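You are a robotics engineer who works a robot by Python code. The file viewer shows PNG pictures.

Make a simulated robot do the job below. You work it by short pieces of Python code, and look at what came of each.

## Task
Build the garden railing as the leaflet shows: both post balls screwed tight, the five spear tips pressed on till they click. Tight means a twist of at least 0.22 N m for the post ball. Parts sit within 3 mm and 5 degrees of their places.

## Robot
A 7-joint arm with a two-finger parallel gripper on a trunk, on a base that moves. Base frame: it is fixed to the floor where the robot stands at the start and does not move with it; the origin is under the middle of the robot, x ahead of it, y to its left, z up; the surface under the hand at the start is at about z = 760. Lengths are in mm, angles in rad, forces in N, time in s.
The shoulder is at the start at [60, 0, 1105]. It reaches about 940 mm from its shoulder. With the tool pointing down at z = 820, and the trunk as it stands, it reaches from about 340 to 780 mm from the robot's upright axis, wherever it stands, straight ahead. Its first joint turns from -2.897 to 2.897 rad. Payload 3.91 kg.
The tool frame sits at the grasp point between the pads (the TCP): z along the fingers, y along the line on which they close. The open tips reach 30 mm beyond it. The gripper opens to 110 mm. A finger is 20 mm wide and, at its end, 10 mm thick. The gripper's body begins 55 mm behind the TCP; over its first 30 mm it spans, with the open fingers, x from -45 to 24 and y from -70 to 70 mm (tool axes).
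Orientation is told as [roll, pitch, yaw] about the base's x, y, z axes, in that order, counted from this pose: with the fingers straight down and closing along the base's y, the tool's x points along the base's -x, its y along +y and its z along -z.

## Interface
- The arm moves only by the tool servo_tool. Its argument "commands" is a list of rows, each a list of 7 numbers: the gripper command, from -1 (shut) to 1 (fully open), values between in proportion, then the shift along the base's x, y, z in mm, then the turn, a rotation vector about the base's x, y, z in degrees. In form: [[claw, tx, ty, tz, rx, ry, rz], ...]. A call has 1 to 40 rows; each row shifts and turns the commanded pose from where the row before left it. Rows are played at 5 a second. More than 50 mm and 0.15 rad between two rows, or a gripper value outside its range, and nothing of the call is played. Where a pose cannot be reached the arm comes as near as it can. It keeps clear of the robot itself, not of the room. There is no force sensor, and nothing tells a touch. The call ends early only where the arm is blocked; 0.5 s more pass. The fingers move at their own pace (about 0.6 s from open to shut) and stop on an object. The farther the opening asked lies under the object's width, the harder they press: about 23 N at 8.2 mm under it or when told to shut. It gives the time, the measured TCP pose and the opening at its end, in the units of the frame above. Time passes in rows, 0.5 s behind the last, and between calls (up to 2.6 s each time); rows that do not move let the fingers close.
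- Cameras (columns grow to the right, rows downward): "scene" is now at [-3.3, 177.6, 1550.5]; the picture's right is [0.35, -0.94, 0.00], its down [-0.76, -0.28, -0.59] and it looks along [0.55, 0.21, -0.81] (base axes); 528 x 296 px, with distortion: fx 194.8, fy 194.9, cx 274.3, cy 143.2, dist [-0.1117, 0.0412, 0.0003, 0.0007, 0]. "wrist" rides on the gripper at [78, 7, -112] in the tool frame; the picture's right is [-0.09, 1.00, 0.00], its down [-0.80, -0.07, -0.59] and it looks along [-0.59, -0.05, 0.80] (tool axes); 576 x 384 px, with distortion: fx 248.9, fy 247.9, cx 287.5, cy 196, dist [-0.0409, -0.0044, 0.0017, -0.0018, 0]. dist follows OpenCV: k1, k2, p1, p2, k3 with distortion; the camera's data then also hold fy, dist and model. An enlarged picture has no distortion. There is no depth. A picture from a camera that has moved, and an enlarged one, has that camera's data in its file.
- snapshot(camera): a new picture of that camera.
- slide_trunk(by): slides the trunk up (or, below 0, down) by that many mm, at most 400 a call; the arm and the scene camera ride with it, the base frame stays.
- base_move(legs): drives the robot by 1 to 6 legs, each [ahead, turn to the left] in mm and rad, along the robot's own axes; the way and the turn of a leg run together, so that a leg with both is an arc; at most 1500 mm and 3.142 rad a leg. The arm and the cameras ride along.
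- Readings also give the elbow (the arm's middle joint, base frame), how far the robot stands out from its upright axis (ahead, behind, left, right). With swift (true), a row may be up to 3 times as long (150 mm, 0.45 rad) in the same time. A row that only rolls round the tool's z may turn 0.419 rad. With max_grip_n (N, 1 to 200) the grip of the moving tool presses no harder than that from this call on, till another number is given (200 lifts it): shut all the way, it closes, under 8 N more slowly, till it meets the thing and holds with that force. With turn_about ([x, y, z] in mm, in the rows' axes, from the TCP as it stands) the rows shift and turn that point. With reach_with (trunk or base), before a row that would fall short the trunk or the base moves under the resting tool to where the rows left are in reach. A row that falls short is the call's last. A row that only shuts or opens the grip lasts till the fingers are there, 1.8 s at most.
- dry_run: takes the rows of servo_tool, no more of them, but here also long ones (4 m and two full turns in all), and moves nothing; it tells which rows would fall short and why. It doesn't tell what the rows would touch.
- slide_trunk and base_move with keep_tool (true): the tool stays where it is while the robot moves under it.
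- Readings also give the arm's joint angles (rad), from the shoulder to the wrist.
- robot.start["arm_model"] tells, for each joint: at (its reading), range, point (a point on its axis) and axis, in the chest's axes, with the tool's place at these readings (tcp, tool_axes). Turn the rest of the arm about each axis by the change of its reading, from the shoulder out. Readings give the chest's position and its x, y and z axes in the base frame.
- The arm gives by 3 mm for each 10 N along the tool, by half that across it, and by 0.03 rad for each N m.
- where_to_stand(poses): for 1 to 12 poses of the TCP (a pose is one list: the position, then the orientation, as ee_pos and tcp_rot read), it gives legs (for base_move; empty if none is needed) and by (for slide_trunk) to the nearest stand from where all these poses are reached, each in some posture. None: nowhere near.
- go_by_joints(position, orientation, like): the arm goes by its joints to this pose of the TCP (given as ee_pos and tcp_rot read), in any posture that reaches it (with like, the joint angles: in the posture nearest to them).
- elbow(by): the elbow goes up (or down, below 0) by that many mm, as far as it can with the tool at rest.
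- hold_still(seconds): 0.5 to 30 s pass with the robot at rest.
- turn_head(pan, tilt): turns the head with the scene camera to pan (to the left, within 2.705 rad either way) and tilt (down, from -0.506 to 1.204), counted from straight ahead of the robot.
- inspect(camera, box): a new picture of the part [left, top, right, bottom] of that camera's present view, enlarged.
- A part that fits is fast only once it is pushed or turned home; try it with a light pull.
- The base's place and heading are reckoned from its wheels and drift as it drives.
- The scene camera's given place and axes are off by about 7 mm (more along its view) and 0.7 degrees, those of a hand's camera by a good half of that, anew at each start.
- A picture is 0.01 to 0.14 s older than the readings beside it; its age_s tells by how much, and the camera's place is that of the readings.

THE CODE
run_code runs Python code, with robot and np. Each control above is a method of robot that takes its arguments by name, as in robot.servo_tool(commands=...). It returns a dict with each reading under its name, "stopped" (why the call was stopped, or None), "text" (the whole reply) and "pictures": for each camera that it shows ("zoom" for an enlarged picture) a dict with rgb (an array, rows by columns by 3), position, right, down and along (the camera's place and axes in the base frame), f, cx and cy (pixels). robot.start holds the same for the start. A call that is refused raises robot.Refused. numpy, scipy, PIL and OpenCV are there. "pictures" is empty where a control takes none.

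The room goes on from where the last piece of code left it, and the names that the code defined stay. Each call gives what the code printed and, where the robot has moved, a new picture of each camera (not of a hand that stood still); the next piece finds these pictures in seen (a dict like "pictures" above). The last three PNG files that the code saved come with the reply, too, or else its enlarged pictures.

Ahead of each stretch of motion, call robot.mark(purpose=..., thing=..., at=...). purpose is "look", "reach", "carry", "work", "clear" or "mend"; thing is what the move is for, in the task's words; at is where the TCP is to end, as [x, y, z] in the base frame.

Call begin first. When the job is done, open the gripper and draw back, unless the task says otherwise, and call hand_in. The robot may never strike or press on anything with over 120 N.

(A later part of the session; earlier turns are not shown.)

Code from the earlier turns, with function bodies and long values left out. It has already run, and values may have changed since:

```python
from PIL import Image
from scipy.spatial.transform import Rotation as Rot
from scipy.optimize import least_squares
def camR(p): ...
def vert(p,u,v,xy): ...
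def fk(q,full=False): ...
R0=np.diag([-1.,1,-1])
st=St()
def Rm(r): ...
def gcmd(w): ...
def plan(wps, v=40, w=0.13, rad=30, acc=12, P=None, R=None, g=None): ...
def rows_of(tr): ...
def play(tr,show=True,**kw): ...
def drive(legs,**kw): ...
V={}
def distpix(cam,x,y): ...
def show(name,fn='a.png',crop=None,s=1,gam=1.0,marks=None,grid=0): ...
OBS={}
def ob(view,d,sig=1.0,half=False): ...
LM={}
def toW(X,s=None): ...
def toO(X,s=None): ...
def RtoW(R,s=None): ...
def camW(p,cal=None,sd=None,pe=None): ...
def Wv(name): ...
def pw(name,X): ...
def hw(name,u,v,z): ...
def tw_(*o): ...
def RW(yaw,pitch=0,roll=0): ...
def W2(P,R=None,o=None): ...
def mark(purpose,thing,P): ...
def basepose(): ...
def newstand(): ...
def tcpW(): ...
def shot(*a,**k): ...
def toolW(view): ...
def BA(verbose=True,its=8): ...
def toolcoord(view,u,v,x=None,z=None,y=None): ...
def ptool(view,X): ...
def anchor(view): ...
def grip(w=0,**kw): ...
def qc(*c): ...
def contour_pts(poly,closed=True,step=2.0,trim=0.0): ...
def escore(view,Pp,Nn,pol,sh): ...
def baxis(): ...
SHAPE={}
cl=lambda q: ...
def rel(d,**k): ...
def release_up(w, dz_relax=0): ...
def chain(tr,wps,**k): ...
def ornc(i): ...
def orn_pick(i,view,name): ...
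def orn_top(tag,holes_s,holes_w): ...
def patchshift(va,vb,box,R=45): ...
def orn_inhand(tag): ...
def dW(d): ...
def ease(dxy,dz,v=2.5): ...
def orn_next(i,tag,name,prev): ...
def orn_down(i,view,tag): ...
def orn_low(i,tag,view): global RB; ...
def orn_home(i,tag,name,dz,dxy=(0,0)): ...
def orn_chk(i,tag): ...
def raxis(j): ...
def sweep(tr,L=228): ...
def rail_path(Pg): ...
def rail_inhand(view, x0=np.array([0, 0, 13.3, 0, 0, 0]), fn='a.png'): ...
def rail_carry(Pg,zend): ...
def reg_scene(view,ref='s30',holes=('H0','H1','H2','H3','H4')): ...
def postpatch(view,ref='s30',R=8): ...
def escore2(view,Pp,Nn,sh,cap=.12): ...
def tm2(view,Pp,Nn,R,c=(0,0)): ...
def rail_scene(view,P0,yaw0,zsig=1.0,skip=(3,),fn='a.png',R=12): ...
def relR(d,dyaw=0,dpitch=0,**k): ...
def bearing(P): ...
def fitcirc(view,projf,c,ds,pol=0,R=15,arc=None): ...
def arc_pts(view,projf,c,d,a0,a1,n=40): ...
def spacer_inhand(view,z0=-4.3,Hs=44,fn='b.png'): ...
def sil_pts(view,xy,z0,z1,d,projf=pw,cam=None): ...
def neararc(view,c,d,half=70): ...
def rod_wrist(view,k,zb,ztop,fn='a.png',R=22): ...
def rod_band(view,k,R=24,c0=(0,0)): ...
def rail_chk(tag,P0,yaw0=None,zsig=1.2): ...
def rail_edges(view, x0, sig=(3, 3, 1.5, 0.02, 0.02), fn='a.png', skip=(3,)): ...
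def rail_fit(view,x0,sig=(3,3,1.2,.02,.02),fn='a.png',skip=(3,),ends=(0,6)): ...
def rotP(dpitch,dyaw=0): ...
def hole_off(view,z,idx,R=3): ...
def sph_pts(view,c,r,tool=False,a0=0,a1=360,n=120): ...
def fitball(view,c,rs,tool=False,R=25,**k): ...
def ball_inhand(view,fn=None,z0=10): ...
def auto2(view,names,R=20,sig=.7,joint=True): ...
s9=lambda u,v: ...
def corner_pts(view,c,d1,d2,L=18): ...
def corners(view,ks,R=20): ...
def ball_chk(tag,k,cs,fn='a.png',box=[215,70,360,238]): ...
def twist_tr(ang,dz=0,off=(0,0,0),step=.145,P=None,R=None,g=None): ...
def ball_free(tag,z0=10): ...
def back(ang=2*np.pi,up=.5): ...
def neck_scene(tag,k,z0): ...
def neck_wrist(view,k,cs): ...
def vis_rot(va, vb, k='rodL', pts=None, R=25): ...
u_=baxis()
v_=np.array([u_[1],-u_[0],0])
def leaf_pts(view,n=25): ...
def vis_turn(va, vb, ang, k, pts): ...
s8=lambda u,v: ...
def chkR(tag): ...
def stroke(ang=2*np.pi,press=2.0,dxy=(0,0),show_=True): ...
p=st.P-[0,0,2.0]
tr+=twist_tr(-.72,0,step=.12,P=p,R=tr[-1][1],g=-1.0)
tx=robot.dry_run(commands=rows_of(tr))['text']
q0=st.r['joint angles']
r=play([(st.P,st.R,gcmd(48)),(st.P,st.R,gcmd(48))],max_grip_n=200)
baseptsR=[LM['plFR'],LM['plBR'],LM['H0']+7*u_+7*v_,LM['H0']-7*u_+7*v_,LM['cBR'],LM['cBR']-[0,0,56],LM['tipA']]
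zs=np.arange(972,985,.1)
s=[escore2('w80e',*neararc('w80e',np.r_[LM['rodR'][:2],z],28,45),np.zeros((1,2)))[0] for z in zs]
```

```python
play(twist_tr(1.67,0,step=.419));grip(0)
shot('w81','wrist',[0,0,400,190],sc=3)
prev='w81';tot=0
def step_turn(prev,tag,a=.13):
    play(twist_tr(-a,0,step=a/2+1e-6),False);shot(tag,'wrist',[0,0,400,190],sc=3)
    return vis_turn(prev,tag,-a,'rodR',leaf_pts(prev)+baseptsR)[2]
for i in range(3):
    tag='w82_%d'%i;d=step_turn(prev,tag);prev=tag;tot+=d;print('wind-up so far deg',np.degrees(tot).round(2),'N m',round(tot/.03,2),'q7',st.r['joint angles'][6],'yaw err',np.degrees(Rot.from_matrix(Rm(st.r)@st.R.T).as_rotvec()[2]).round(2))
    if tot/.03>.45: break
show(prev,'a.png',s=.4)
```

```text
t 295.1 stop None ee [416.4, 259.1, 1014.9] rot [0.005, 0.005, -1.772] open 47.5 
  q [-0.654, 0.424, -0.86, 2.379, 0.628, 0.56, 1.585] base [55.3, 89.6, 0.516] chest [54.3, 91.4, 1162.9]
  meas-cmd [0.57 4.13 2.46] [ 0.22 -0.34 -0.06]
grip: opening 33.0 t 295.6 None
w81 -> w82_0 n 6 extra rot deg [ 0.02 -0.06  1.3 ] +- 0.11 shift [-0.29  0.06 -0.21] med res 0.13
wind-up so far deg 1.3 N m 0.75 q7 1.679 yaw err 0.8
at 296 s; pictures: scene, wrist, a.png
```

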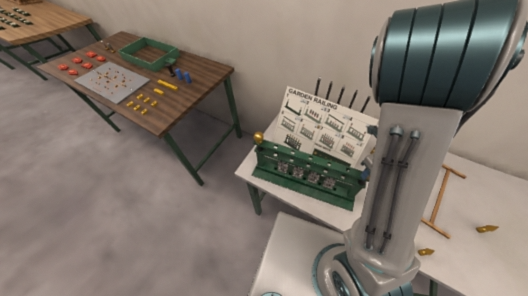

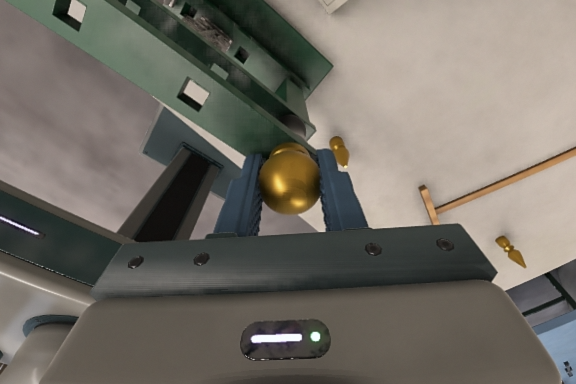

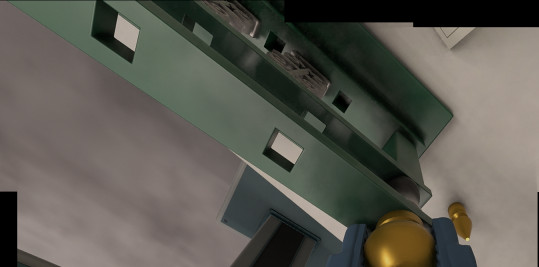

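```python
q0=st.r['joint angles']
r=play([(st.P,st.R,gcmd(48)),(st.P,st.R,gcmd(48))])
shot('w83','wrist',[0,0,400,190],sc=3);print('dq7',r['joint angles'][6]-q0[6])
morepts=baseptsR+[LM[k]+a*7.3*u_+b*7.3*v_ for k in('T0','T1') for a in(-1,1) for b in(-1,1)]+[LM['lfBR']]
for an in(-.01,-.025):
    x=vis_turn('w82_0','w83',an,'rodR',morepts);print('twist by spring-back',-(x[2]+an)/.03)
show('w83','a.png',s=.3)
```

```text
t 297.0 stop None ee [415.6, 258.4, 1015.2] rot [0.004, 0.003, -1.9] open 48.1 
  q [-0.681, 0.436, -0.892, 2.382, 0.654, 0.571, 1.688] base [55.3, 89.6, 0.516] chest [54.2, 91.4, 1162.9]
  meas-cmd [-0.23  3.43  2.76] [ 0.09 -0.27  0.05]
dq7 0.008999999999999897
w82_0 -> w83 n 13 extra rot deg [ 0.04  0.07 -0.93] +- 0.05 shift [-1.15 -0.14 -0.19] med res 0.3
twist by spring-back 0.8740841728739915
w82_0 -> w83 n 13 extra rot deg [ 0.02  0.07 -0.06] +- 0.05 shift [-1.24 -0.1  -0.32] med res 0.16
twist by spring-back 0.8682404266412485
at 297 s; pictures: scene, wrist, a.png
```

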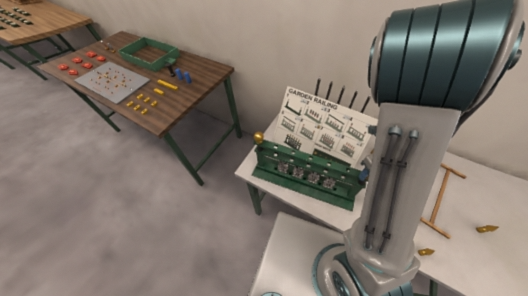

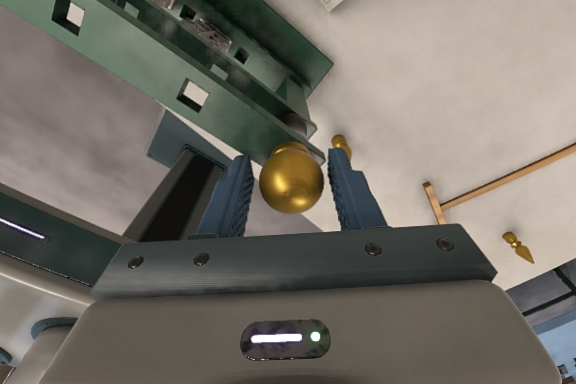

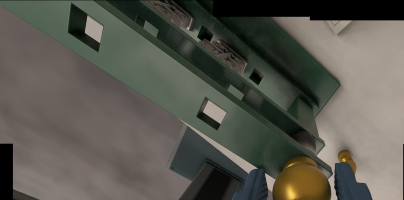

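```python
for nm,o in {'b1 a':[('w3b',530,705),('w11',612,321)],'b1 b':[('w3b',457,705),('w11',547,327)],'b1 c':[('w3b',460,775),('w11',545,392)],
  'b2 a':[('w17',616,290),('w3',558,560)],'b3 a':[('w23',553,358),('w17',590,592)],'b3 b':[('w23',489,363),('w17',534,596)],'b3 c':[('w23',488,428),('w17',532,642)]}.items(): print(nm,tw_(*o))
for i in range(5): print(LM['bar%d'%i],end=' ')
print(LM['rkFR'],LM['H0'])
# depth of the base hole: far wall's foot in the wrist view
a=hw('w7',272,543,LM['H0'][2]);print('floor',vert(Wv('w7'),270,504,a)[0]-a)
a=hw('w9',*(pw('w9',LM['H0']+7.1*baxis())),LM['H0'][2])
for P_,z in [((123,72),1012)]: pass
def reach(sh,X):
    d=np.array(X[:2])-sh;return round(float(np.hypot(np.linalg.norm(d),X[2]+205-1163)))
p_,a_=basepose();fw=np.array([np.cos(a_),np.sin(a_)]);print(p_,np.degrees(a_))
for adv in(0,35,45,100,110):
    sh=p_+(60+adv)*fw;print(adv,[reach(sh,np.r_[LM['bar%d'%i][:2],1012]) for i in range(5)],[reach(sh,np.r_[LM['H%d'%i][:2],1005]) for i in range(5)],[reach(sh,np.r_[LM['tip'+k][:2],800]) for k in 'ABCDE'])
for q4 in(2.45,2.5,2.566): js=fk(np.array([0,0,0,q4,0,0,0.]),True)[2];print(q4,np.linalg.norm(js[5]-js[1]))
```

```text
b1 a (array([ 854.1 ,  239.56, 1010.  ]), [0.2, 0.2])
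b1 b (array([ 866.57,  239.76, 1008.66]), [0.1, 0.1])
b1 c (array([ 866.59,  252.  , 1009.42]), [0.2, 0.2])
b2 a (array([ 855.67,  300.62, 1012.37]), [0.1, 0.1])
b3 a (array([ 856.07,  362.47, 1012.67]), [0.1, 0.1])
b3 b (array([ 868.47,  362.37, 1012.31]), [0.0, 0.0])
b3 c (array([ 867.85,  375.81, 1009.1 ]), [0.0, 0.0])
[ 859.68  183.44 1024.78] [ 860.4   245.54 1024.78] [ 860.98  307.09 1024.64] [ 861.58  369.33 1024.78] [ 862.55  432.06 1024.72] [829.48 153.12 800.35] [470.73 159.02 792.02]
floor [  0.53  -0.   -24.78]
[83.75 62.83] 8.444910727349255
0 [727, 740, 757, 780, 806] [342, 358, 385, 423, 468] [383, 649, 790, 436, 723]
35 [692, 705, 723, 746, 773] [308, 325, 355, 396, 444] [354, 616, 756, 421, 705]
45 [682, 695, 713, 736, 764] [298, 316, 347, 388, 437] [346, 606, 747, 417, 700]
100 [628, 641, 659, 683, 712] [245, 265, 302, 348, 402] [305, 555, 693, 399, 675]
110 [618, 631, 650, 674, 703] [235, 257, 294, 341, 396] [298, 545, 684, 397, 671]
2.45 319.70026327682945
2.5 303.16492769393557
2.566 281.06676136859886
at 297 s; pictures: none, as the robot has not moved
```

```python
P0=toW(st.P);yw=np.degrees(Rot.from_matrix(RtoW(st.R)@R0.T).as_euler('xyz')[2]);print(yw)
ub=LM['bar4']-LM['bar0'];yawK=np.degrees(np.arctan2(ub[1],ub[0]))-90;RK=RW(yawK);print(yawK)
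mark('clear','second post ball',P0+[0,0,80])
Pq=np.r_[LM['bar0'][:2]-43*fw-[8,0],1095]
tr=plan([W2(P0+[0,0,70],RW(yw)),W2([600,115,1110],RW(yw+70),40),W2(Pq,RK,32)],rad=40,acc=15,w=.145)
tx=robot.dry_run(commands=rows_of(tr[:40]))['text'];print(len(tr),tx)
if 'every row' in tx:
    play(tr[:3],False);robot.mark(purpose='reach',thing='first bar',at=[float(x) for x in toO(np.r_[LM['bar0'][:2],1016])]);play(tr[3:])
    drive([[43,0]]);newstand();print(tcpW()[0])
    shot('w84','wrist',[235,30,500,200],sc=4);show('w84','a.png',marks=[pw('w84',LM[k]) for k in['bar0','bar1','bar2','rkFR','rkBR','rs0','rs1','rs2']])
    shot('s84','scene',[235,125,400,220]);m=auto2('s84',['T0','T1','T2','T3','T4'],R=8,sig=.5)+auto2('s84',['H0','H1','H2','H3','H4'],R=8,sig=.5);show('s84','b.png',marks=m,s=.8)
```

```text
-130.03338260591556
-0.6622327452713392
20 every row is in reach
t 302.0 stop None ee [692.4, 460.4, 1095.2] rot [0.002, 0.007, 0.356] open 31.9 
  q [-0.157, 0.967, -0.37, 0.89, 0.314, 1.337, 0.026] base [55.3, 89.6, 0.516] chest [54.3, 91.3, 1162.9]
  meas-cmd [1.61 2.82 0.2 ] [-0.03  0.42 -0.06]
t 303.1 stop None ee [730.1, 481.8, 1094.7] rot [0.002, 0.007, 0.354] open 31.9 
  q [-0.157, 0.965, -0.37, 0.894, 0.314, 1.333, 0.028] base [90.7, 113.9, 0.521] chest [93.3, 113.5, 1163.7]
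stand 11 [125.53  72.75] 8.73
[ 854.54  185.55 1094.7 ]
  T0 [0.7 0.8] 2.23  T1 [ 0.7 -0.2] 1.85  T2 [0.3 0.4] 2.42  T3 [ 0.4 -0. ] 2.27  T4 [0.4 0.2] 2.4
  H0 [-0.  -0.2] 2.5  H1 [-0.1 -0. ] 2.31  H2 [0.1 0.2] 2.35  H3 [0.1 0.4] 2.34  H4 [-0.   0.4] 2.46
at 303 s; pictures: scene, wrist, a.png, b.png
```

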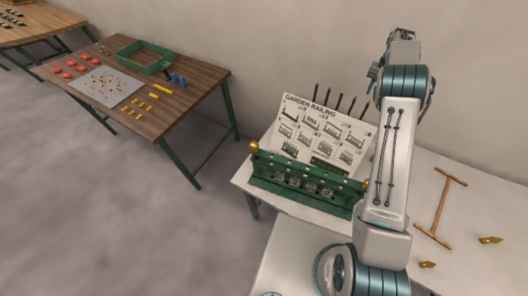

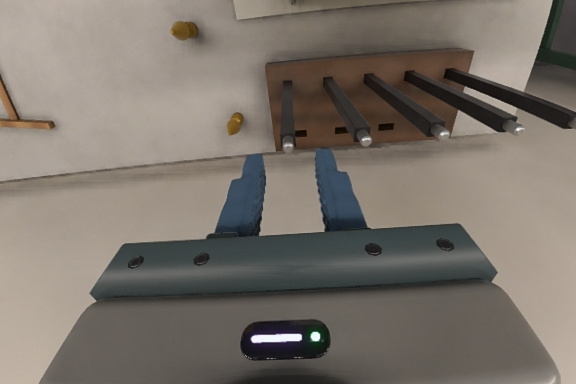

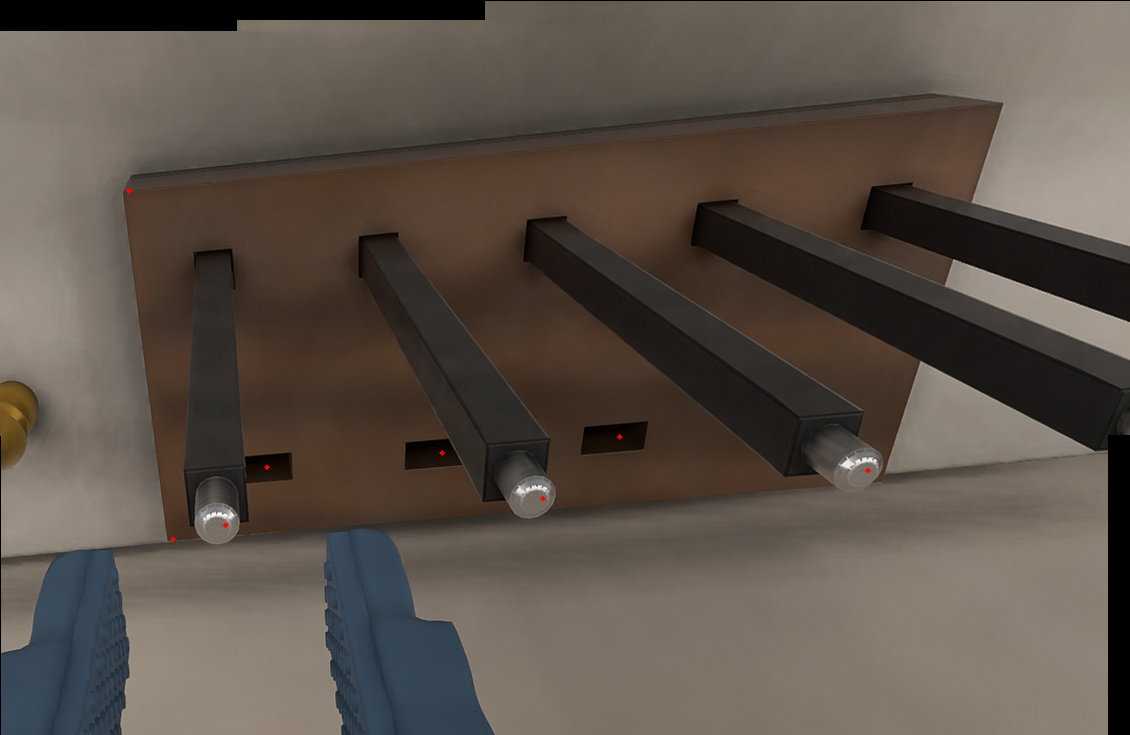

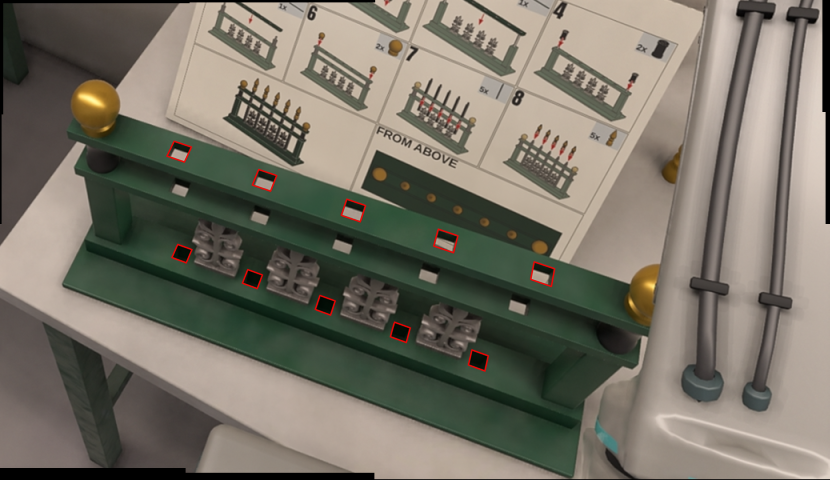

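```python
ob('w84',dict(bar0=(217,527),bar1=(533,499),bar2=(859,472),rkFR=(123,192),rkBR=(168,541),rs2=qc((586,426),(647,421),(642,450),(581,455)),rkFL=(1002,104)),1.2)
OBS['T1'].pop('s84');BA()
Pt,Rt=toolW('w84');print(Pt,LM['bar0'],np.degrees(Rot.from_matrix(Rt@RK.T).as_rotvec()),LM['rkFR'])
zsq=LM['bar0'][2]-15
print([hw('w84',*a,zsq)-LM['bar0'] for a in[(184,469),(245,466),(248,522),(190,526)]])
print('foot',[hw('w84',*a,LM['rkFR'][2]) -LM['bar0'] for a in[(194,252),(233,249)]])
Rc=st.R.copy();anchor('w84');st.R=Rot.from_matrix([Rc,st.R]).mean().as_matrix()
Pg=np.r_[LM['bar0'][:2],zsq+6]
tr=plan([W2(Pg+[0,0,50],RK,30),W2(Pg+[0,0,6],RK,26)],v=20,acc=8,rad=15);tr=chain(tr,[W2(Pg,RK,24)],v=3,acc=3);tr.append((tr[-1][0],tr[-1][1],-1.0));r=play(tr)
shot('w85','wrist',[240,60,336,238]);show('w85','a.png',s=.8,gam=.7)
```

```text
scene [-1.11  0.16 -0.07] [ 5.98  2.11 10.14] +- [0.06 0.06 0.06] [0.93 0.9  0.92]
wrist [-0.03  0.09 -0.1 ] [-1.71 -1.59 -0.63] +- [0.04 0.05 0.06] [0.24 0.24 0.45]
stand 11 [-1.26  2.65] 0.82 rms {'w76': 0.8, 'w77': 0.2, 'w78': 0.2, 'w80e': 0.1, 'w84': 0.5, 's84': 0.2}
big []
[ 853.59  184.93 1094.79] [ 859.74  183.54 1024.73] [ 0.17  0.39 -0.27] [829.45 153.15 800.32]
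[array([ -6.59,  -6.11, -15.  ]), array([ -5.95,   6.52, -15.  ]), array([  6.59,   6.11, -15.  ]), array([  6.24,  -6.35, -15.  ])]
foot [array([  -7.67,   -6.95, -224.41]), array([  -7.22,    7.75, -224.41])]
t 305.8 stop None ee [735.7, 484.4, 1015.7] rot [-0.001, -0.003, 0.355] open 12.4 
  q [-0.154, 1.052, -0.347, 0.949, 0.323, 1.182, 0.017] base [90.7, 113.9, 0.521] chest [92.8, 113.2, 1163.7]
  meas-cmd [-0.42  3.74 -0.03] [ 0.01 -0.18 -0.15]
at 306 s; pictures: scene, wrist, a.png
```

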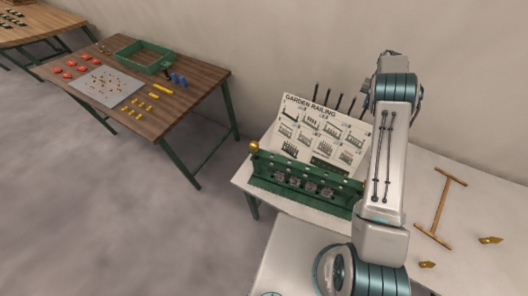

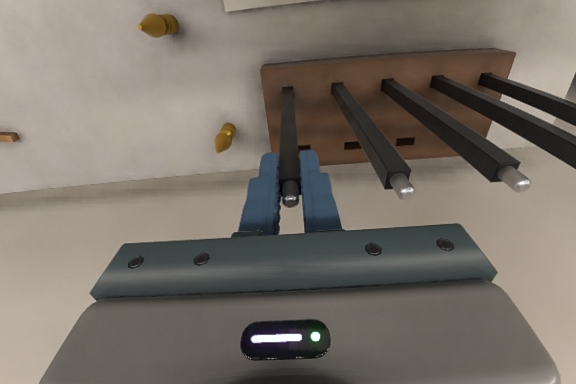

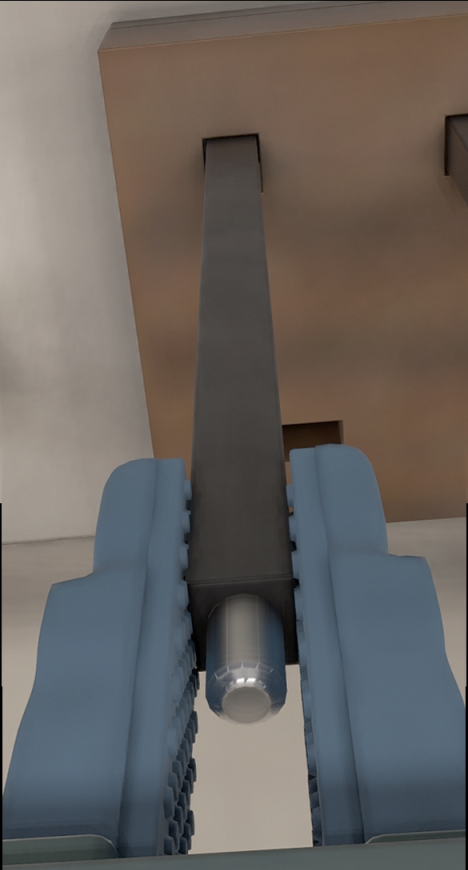

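```python
u_=baxis();v_=np.array([u_[1],-u_[0],0]);yawB=np.degrees(np.arctan2(u_[1],u_[0]));RBar=RW(yawB-90)
def bar_carry(Pg,i,zh,xy=None):
    T=LM['T%d'%i] if xy is None else xy;tm=Pg[1]*.75+T[1]*.25-10
    tr=plan([W2(Pg+[0,0,45])],v=14,acc=7)[:-1]
    tr=chain(tr,[W2(Pg+[0,0,60]),W2([803,tm,1205]),W2([795,tm,1292]),W2([690,(tm+T[1])/2,1296],RBar),W2([T[0],T[1],1296],RBar),W2([T[0],T[1],zh+8],RBar)],rad=30,acc=12)
    return chain(tr,[W2([T[0],T[1],zh],RBar)],v=3,acc=3)
mark('carry','first bar',np.r_[LM['T0'][:2],1012])
tr=bar_carry(Pg,0,1243);tx=robot.dry_run(commands=rows_of(tr[:40]))['text'];print(len(tr),tx)
if 'every row' in tx:
    play(tr);shot('w86','wrist',[235,50,345,238]);show('w86','a.png',s=.8,gam=.7)
    shot('s86','scene',[300,105,420,215]);show('s86','b.png',s=1.3)
```

```text
25 every row is in reach
t 311.2 stop None ee [380.7, 319.4, 1243.6] rot [0.003, -0.002, 0.506] open 12.5 
  q [-0.447, -0.227, -0.276, 2.162, -0.063, 1.196, 0.216] base [90.7, 113.9, 0.521] chest [92.5, 113.3, 1162.2]
  meas-cmd [-0.36  1.63  0.6 ] [ 0.21 -0.02  0.05]
at 311 s; pictures: scene, wrist, a.png, b.png
```

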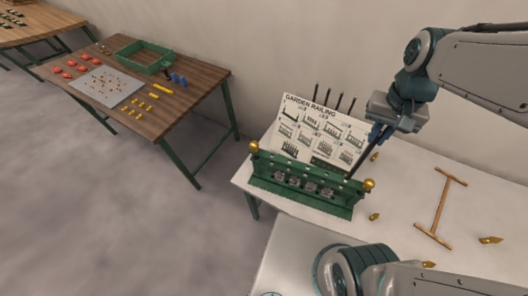

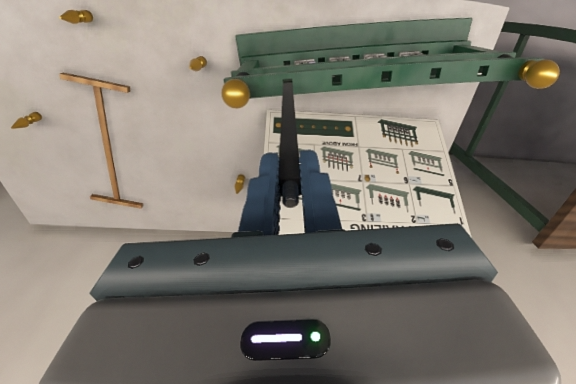

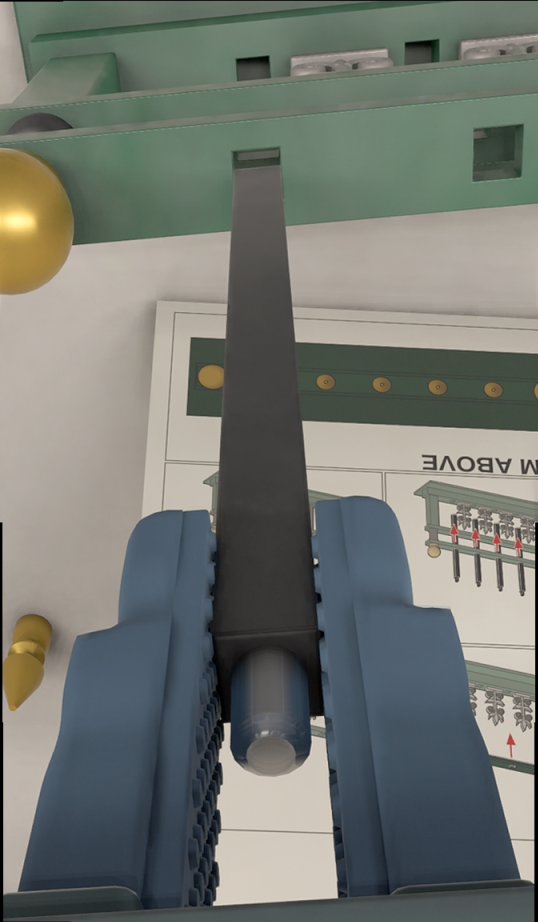

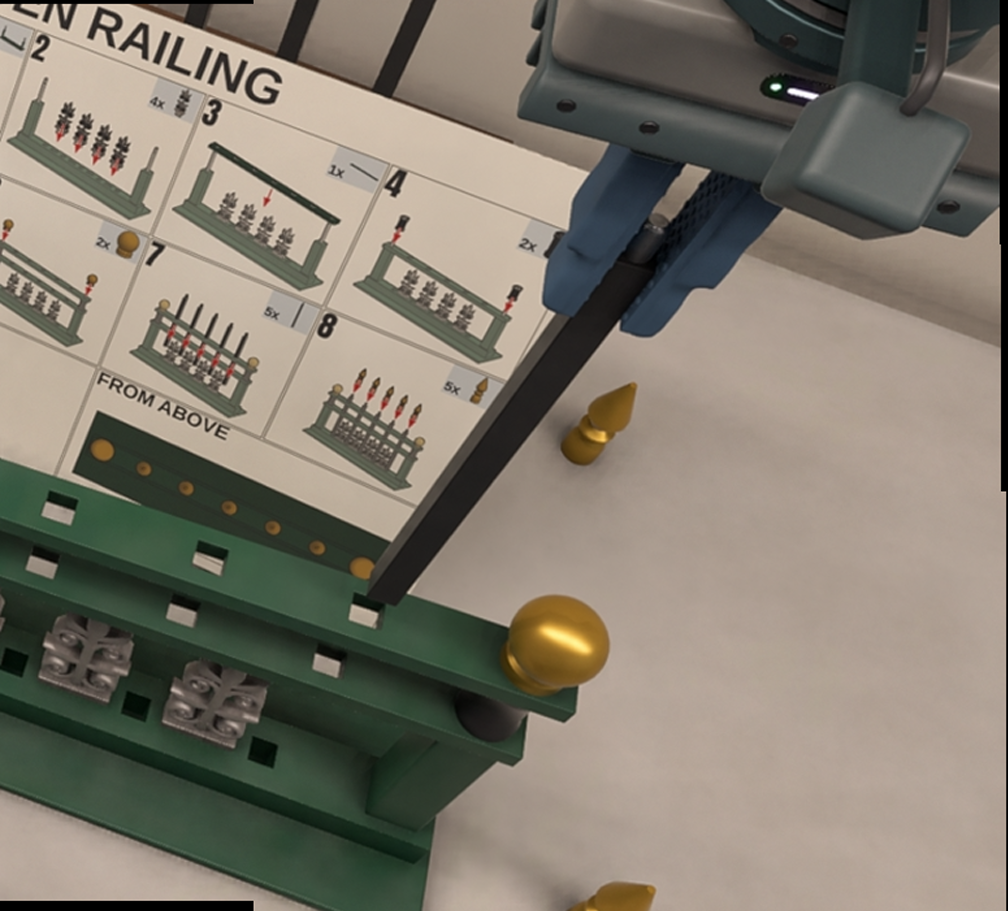

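```python
def sc(u,v,s): return ((u+.5)/s-.5,(v+.5)/s-.5)
shot('w86b','wrist',[310,45,460,105],sc=6)
m=auto2('w86b',['T1','T2'],R=14,sig=.7);auto2('s86',['T1','T2'],R=6,sig=.4);auto2('s86',['H0','H1'],R=6,sig=.4);BA(False)
Pt,Rt=toolW('w86')
for a,b in[((235,169),(398,605)),((282,165.5),(369,596))]:
    X,e=tw_(('w86',*sc(*a,.8)),('s86',*sc(*b,1.3)));print(X,e,Rt.T@(X-Pt))
for a,b in[((215,633),(646,266)),((316,626),(617,259))]:
    X,e=tw_(('w86',*sc(*a,.8)),('s86',*sc(*b,1.3)));print(X,e,Rt.T@(X-Pt))
print([toolcoord('w86',*sc(*a,.8),z=6) for a in[(215,633),(316,626)]],toolcoord('w86',*sc(271,754,.8),z=-9))
def hole_off_w(view,z,idx): return hole_off(view,z,idx,R=6)
print(LM['T0']-LM['H0'],LM['T1']-LM['H1'],hole_off('s86',LM['T0'][2]-56,[0,1,2]),hole_off('s86',LM['T0'][2],[1,2]))
show('w86b','a.png',marks=m,s=.8)
```

```text
T1 [2.1 5.1] 2.13  T2 [3.8 6.3] 2.1
  T1 [-0.8 -0.9] 1.91  T2 [-1.6 -0.5] 2.44
  H0 [-1.6 -0.8] 2.51  H1 [-1.7 -0.6] 2.34
[ 462.82  152.74 1003.8 ] [0.2, 0.2] [  7.75  -6.72 239.1 ]
[ 461.12  165.06 1003.71] [0.6, 0.6] [  7.76   5.72 239.24]
[ 466.48  154.01 1234.7 ] [1.3, 1.3] [ 3.57 -4.98  8.21]
[ 460.57  164.33 1240.15] [0.0, 0.0] [8.01 6.07 2.8 ]
[array([ 6.04, -5.66,  6.  ]), array([6.  , 6.09, 6.  ])] [-0.56  0.21 -9.  ]
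[ -0.91   0.63 184.84] [ -1.06   0.49 184.84] {0: (-1.18, 0.89), 1: (-1.47, 0.99), 2: (-1.57, 0.74)} {1: (-0.7, 0.56), 2: (-1.32, 0.62)}
at 311 s; pictures: a.png
```

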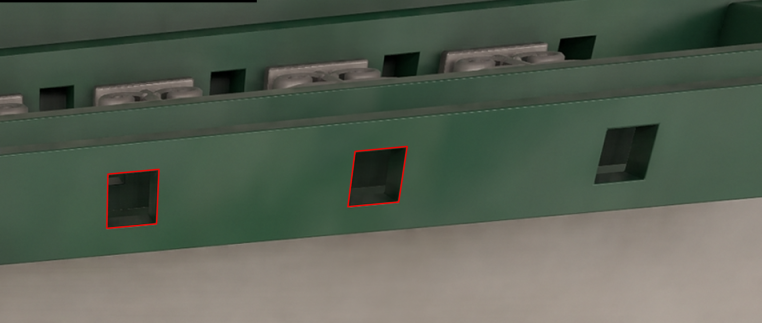

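```python
OBS['T1'].pop('s86');BA(False)
LB=233.1;HW=6.22
def bar_inhand(view,top,bot,R=8,bottom=True,zmax=None,fn=None):
    top=np.array(top,float);bot=np.array(bot,float);zmax=bot[2]-4 if zmax is None else zmax
    def segs(x):
        t=np.array([x[0],x[1],top[2]]);b=np.array([x[2],x[3],bot[2]]);at=lambda z:t+(b-t)*(z-t[2])/(b[2]-t[2]);S_=[]
        for s in(-1,1):
            for z0,z1 in((36,70),(.55*zmax,.75*zmax),(.78*zmax,zmax)): S_.append((at(z0)+[HW,s*HW,0],at(z1)+[HW,s*HW,0]))
        if bottom: S_.append((b+[HW,-5,0],b+[HW,5,0]))
        return S_
    x0=np.r_[top[:2],bot[:2]];x=x0.copy()
    for Rr_ in(R,3):
        L=[]
        for a,b in segs(x):
            Pp,Nn=contour_pts(ptool(view,[a,b]),False,1.,.02);c=ptool(view,np.array([(a[0]+b[0])/2-HW*(abs(a[2]-b[2])<1),(x[1]+x[3])/2,(a[2]+b[2])/2]));sg=np.sign((Pp.mean(0)-c)@Nn[0]);Nn=Nn*sg
            g=np.arange(-Rr_,Rr_+.01,.1);s=escore(view,Pp,Nn,1,g[:,None]*Nn[0]);L.append(Pp.mean(0)+g[s.argmax()]*Nn[0])
        def f(x):
            r=[]
            for (a,b),p in zip(segs(x),L):
                A,B=ptool(view,[a,b]);d=(B-A)/np.linalg.norm(B-A);r.append((d[0]*(p-A)[1]-d[1]*(p-A)[0])/.7)
            return np.r_[r,(x-x0)/[.02,1,3 if bottom else .02,3]]
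        s=least_squares(f,x,loss='soft_l1');x=s.x
    if fn: show(view,fn,s=.7,gam=.7,marks=[ptool(view,[a,b]) for a,b in segs(x)])
    print('bar top',x[:2],'bottom',x[2:],'res',(s.fun[:-4]*.7).round(1));return np.r_[x[:2],top[2]],np.r_[x[2:],bot[2]]
def bar_line(i):
    T,H_=LM['T%d'%i],LM['H%d'%i];d=np.mean([LM['H%d'%j]-LM['T%d'%j] for j in range(5)],0);d/=np.linalg.norm(d)
    return T+[-.2,.15,0],d
def bar_state(view,i,top,bot):
    Pt,Rt=toolW(view);A,B=Pt+Rt@top,Pt+Rt@bot;T,d=bar_line(i);at=lambda z:A+(B-A)*(z-A[2])/(B[2]-A[2]);ln=lambda z:T+d*(z-T[2])/d[2]
    print('bottom z',B[2].round(1),'offsets: end',(B-ln(B[2]))[:2],'top hole',(at(971)-ln(971))[:2],'mid',(at(920)-ln(920))[:2],'base',(at(792)-ln(792))[:2],'hand',(A-ln(A[2]))[:2],'yaw',np.degrees(Rot.from_matrix(Rt@RBar.T).as_rotvec()[2]).round(2),'z-cmd',(Pt-toW(st.P))[2].round(1))
    return Pt,Rt,A,B
def bar_goal(i,top,bot,Rt,zb):
    T,d=bar_line(i);a=Rt@(bot-top);a/=np.linalg.norm(a);Rn=Rot.from_rotvec(np.cross(a,d)).as_matrix()@Rt
    Rn=Rot.from_rotvec(-d*-Rot.from_matrix(Rn@RBar.T).as_rotvec()[2]).as_matrix()@Rn
    return T+d*(zb-T[2])/d[2]-Rn@bot,Rn
top,bot=bar_inhand('w86',[-.35,.2,6],[1.4,-.5,239.1],fn='b.png')
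Pt,Rt,A,B=bar_state('w86',0,top,bot)
def bar_move(view,i,top,bot,zb,gain=1.0,v=10,slow=5):
    Pt,Rt=toolW(view);Pn,Rn=bar_goal(i,top,bot,Rt,zb);T,d=bar_line(i);B=Pt+Rt@bot
    Pk=Pt+d*(zb-B[2])/d[2];Pn=Pk+(Pn-Pk)*gain;rv=Rot.from_matrix(Rn@Rt.T).as_rotvec()*gain
    P1=st.P+dW(Pn-Pt);R1=Rot.from_rotvec(dW(rv)).as_matrix()@st.R;dz=B[2]-zb;dd=dW(d)
    f=min(.6,12/max(dz,1e-3));Pm=P1-dd*dz*(1-f)
    tr=plan([(Pm,R1),(P1-dd*min(slow,dz*(1-f)*.9),R1)],v=v,acc=4,rad=2);return chain(tr,[(P1,R1)],v=2.5,acc=2.5)
play(bar_move('w86',0,top,bot,LM['T0'][2]+3.5))
def bar_look(tag,i,others,bottom=True,zmax=None,fn='a.png',box=None):
    global top,bot
    shot('w'+tag,'wrist',box or [250,55,400,190],sc=6);m=auto2('w'+tag,others,R=16,sig=.6);BA(False,4)
    top,bot=bar_inhand('w'+tag,top,bot,bottom=bottom,zmax=zmax);Pt,Rt,A,B=bar_state('w'+tag,i,top,bot)
    if fn: show('w'+tag,fn,s=.7,gam=.7,marks=m+[pw('w'+tag,cl(SHAPE['T0'](LM['T%d'%i]))),ptool('w'+tag,[bot+[HW,-HW,0],bot+[HW,HW,0]])])
bar_look('87',0,['T1','T2'])
```

```text
bar top [-0.35 -0.07] bottom [ 0.99 -0.29] res [-0.5 -1.5  0.2  1.5 -0.4  0.7  0.1]
bottom z 1003.7 offsets: end [-0.97  0.16] top hole [-1.32  0.34] mid [-1.87  0.62] base [-3.25  1.33] hand [ 1.55 -1.13] yaw 0.01 z-cmd -0.2
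t 313.1 stop None ee [379.5, 319.2, 1219.4] rot [-0.006, -0.008, 0.507] open 12.5 
  q [-0.445, -0.213, -0.269, 2.222, -0.07, 1.119, 0.227] base [90.7, 113.9, 0.521] chest [92.6, 113.4, 1162.2]
  meas-cmd [ 0.2   0.94 -0.2 ] [-0.01  0.12  0.11]
  T1 [0.7 3.2] 2.05  T2 [0.8 3.2] 2.08
bar top [-0.35 -0.08] bottom [ 1.77 -0.03] res [-0.3 -1.4  0.3  1.2 -1.2  3.   0. ]
bottom z 980.1 offsets: end [-1.73 -0.51] top hole [-1.79 -0.53] mid [-2.11 -0.65] base [-2.89 -0.95] hand [-0.3   0.05] yaw 0.01 z-cmd -0.4
at 313 s; pictures: scene, wrist, b.png, a.png
```

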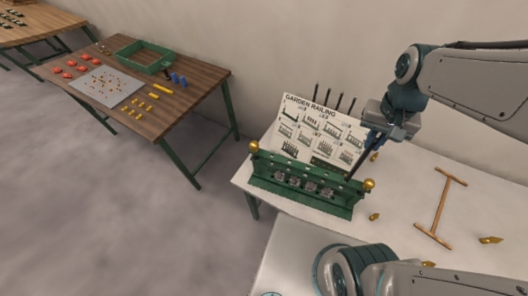

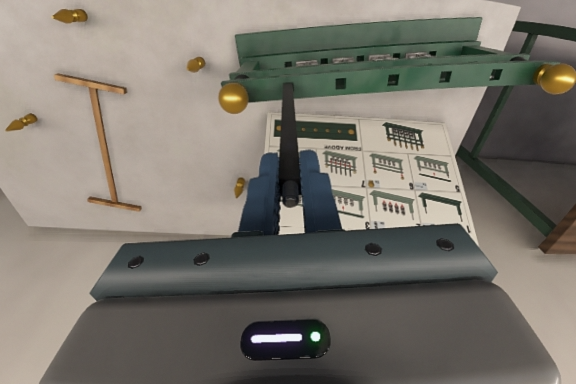

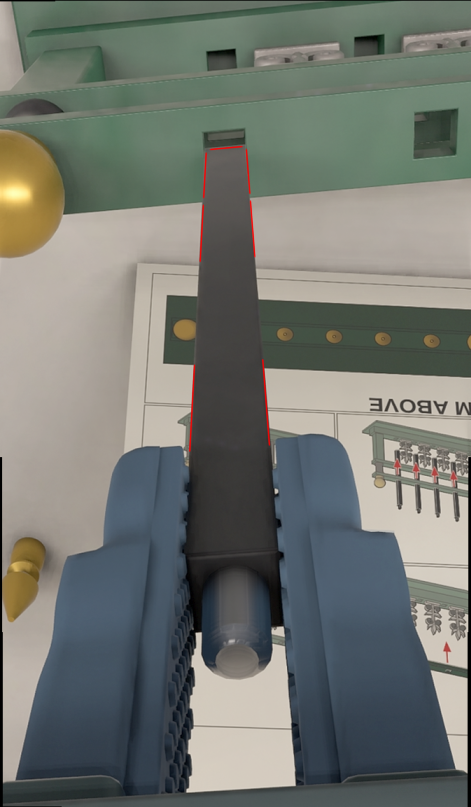

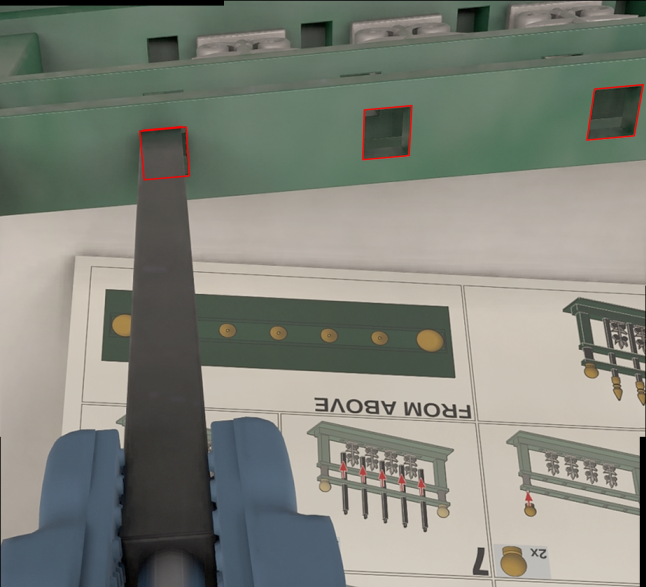

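```python
top0,bot0=np.array([-.35,-.07,6]),np.array([1.0,-.29,239.1])
def bar_zoom(tag,i,bot_,fn='a.png',scene=True):
    wv='w'+tag;Pt,Rt=toolW(wv);q=ptool(wv,bot_);ims=[]
    for mk in(None,[pw(wv,cl(SHAPE['T0'](LM['T%d'%i]))),ptool(wv,[bot_+[HW,-HW,-15],bot_+[HW,-HW,0],bot_+[HW,HW,0],bot_+[HW,HW,-15]])]):
        ims.append(show(wv,None,crop=(int(q[0])-45,int(q[1])-55,int(q[0])+45,int(q[1])+15),s=4,gam=.6,marks=mk))
    if scene:
        c=pw('s86',LM['T%d'%i]);Rc,o=camW(V['s86'],cal=np.zeros(6));sv='s'+tag
        p=robot.snapshot(camera='scene')['pictures']['scene'];X=camR(p).T@(toO(LM['T%d'%i])-p['position']);u,v=distpix('scene',X[0]/X[2],X[1]/X[2])
        shot(sv,'scene',[u-50,v-20,u+38,v+29]);auto2(sv,['H%d'%j for j in range(i,min(i+3,5))],R=6,sig=.4);BA(False,3);Pt,Rt=toolW(wv)
        q=pw(sv,LM['T%d'%i]);Q=Pt+(bot_+np.array([[HW,-HW,-15],[HW,-HW,0],[HW,HW,0],[-HW,HW,0],[-HW,HW,-15]]))@Rt.T
        ims.append(show(sv,None,crop=(int(q[0])-25,int(q[1])-25,int(q[0])+30,int(q[1])+15),s=7,gam=.6,marks=[pw(sv,Q)]))
    Image.fromarray(np.hstack([a[:280] for a in ims])).save(fn)
bar_zoom('87',0,bot0);bar_state('w87',0,top0,bot0)
```

```text
H0 [-1.1 -0.2] 2.51  H1 [-1.2 -0. ] 2.32  H2 [-1.1  0.1] 2.39
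bottom z 980.1 offsets: end [-0.95 -0.66] top hole [-0.98 -0.69] mid [-1.12 -0.85] base [-1.48 -1.24] hand [-0.31  0.05] yaw 0.0 z-cmd -0.4
at 313 s; pictures: a.png
```

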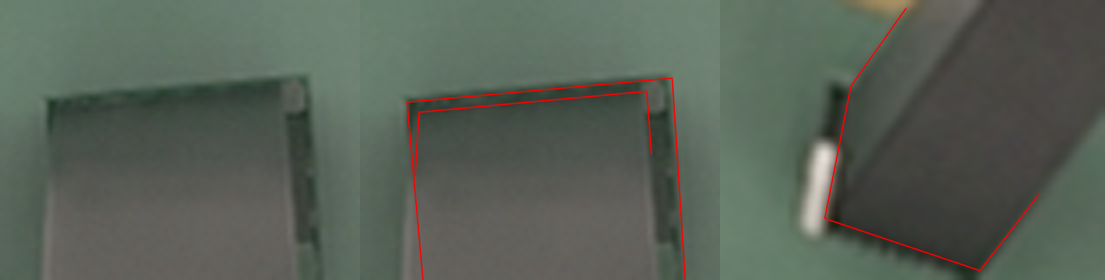

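```python
top,bot=top0.copy(),np.array([1.2,-.55,239.1])
def along(i,dist): return dW(bar_line(i)[1])*dist
def ease_bar(i,dxy,dist,v=3,first=None):
    tr=plan([(st.P+dW([dxy[0],dxy[1],0]),)],v=3,acc=3);tr=tr+[tr[-1]];p=tr[-1][0]
    if first: tr=chain(tr,[(p+along(i,first),)],v=2.5,acc=2.5);tr=chain(tr,[(p+along(i,dist),)],v=v,acc=4)
    else: tr=chain(tr,[(p+along(i,dist),)],v=v,acc=2)
    return play(tr)
def slip_chk(tag,ref):
    d,s=patchshift(ref,'w'+tag,[int(x) for x in np.r_[ptool(ref,top+[6,0,0])+[-55,-25],ptool(ref,top+[6,0,0])+[55,45]]],R=40);print('slip px',d,round(s,2));return d
ease_bar(0,[.85,.65],11)
bar_look('88',0,['T1','T2'],bottom=False,zmax=220);slip_chk('88','w87')
```

```text
t 314.9 stop None ee [380.1, 321.0, 1208.3] rot [-0.006, -0.006, 0.507] open 12.5 
  q [-0.443, -0.195, -0.272, 2.241, -0.066, 1.086, 0.222] base [90.7, 113.9, 0.521] chest [92.6, 113.4, 1162.2]
  meas-cmd [ 0.17  1.83 -0.3 ] [-0.06  0.22  0.11]
  T1 [0.2 3. ] 2.06
bar top [-0.35 -0.07] bottom [1.2  0.03] res [-0.3 -1.8  0.2  1.1 -1.   2.7]
bottom z 969.5 offsets: end [-0.06  0.09] top hole [-0.05  0.09] mid [-0.21  0.02] base [-0.59 -0.18] hand [0.65 0.45] yaw -0.05 z-cmd 0.0
slip px [-0.02  0.07] 0.99
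at 315 s; pictures: scene, wrist, a.png
```

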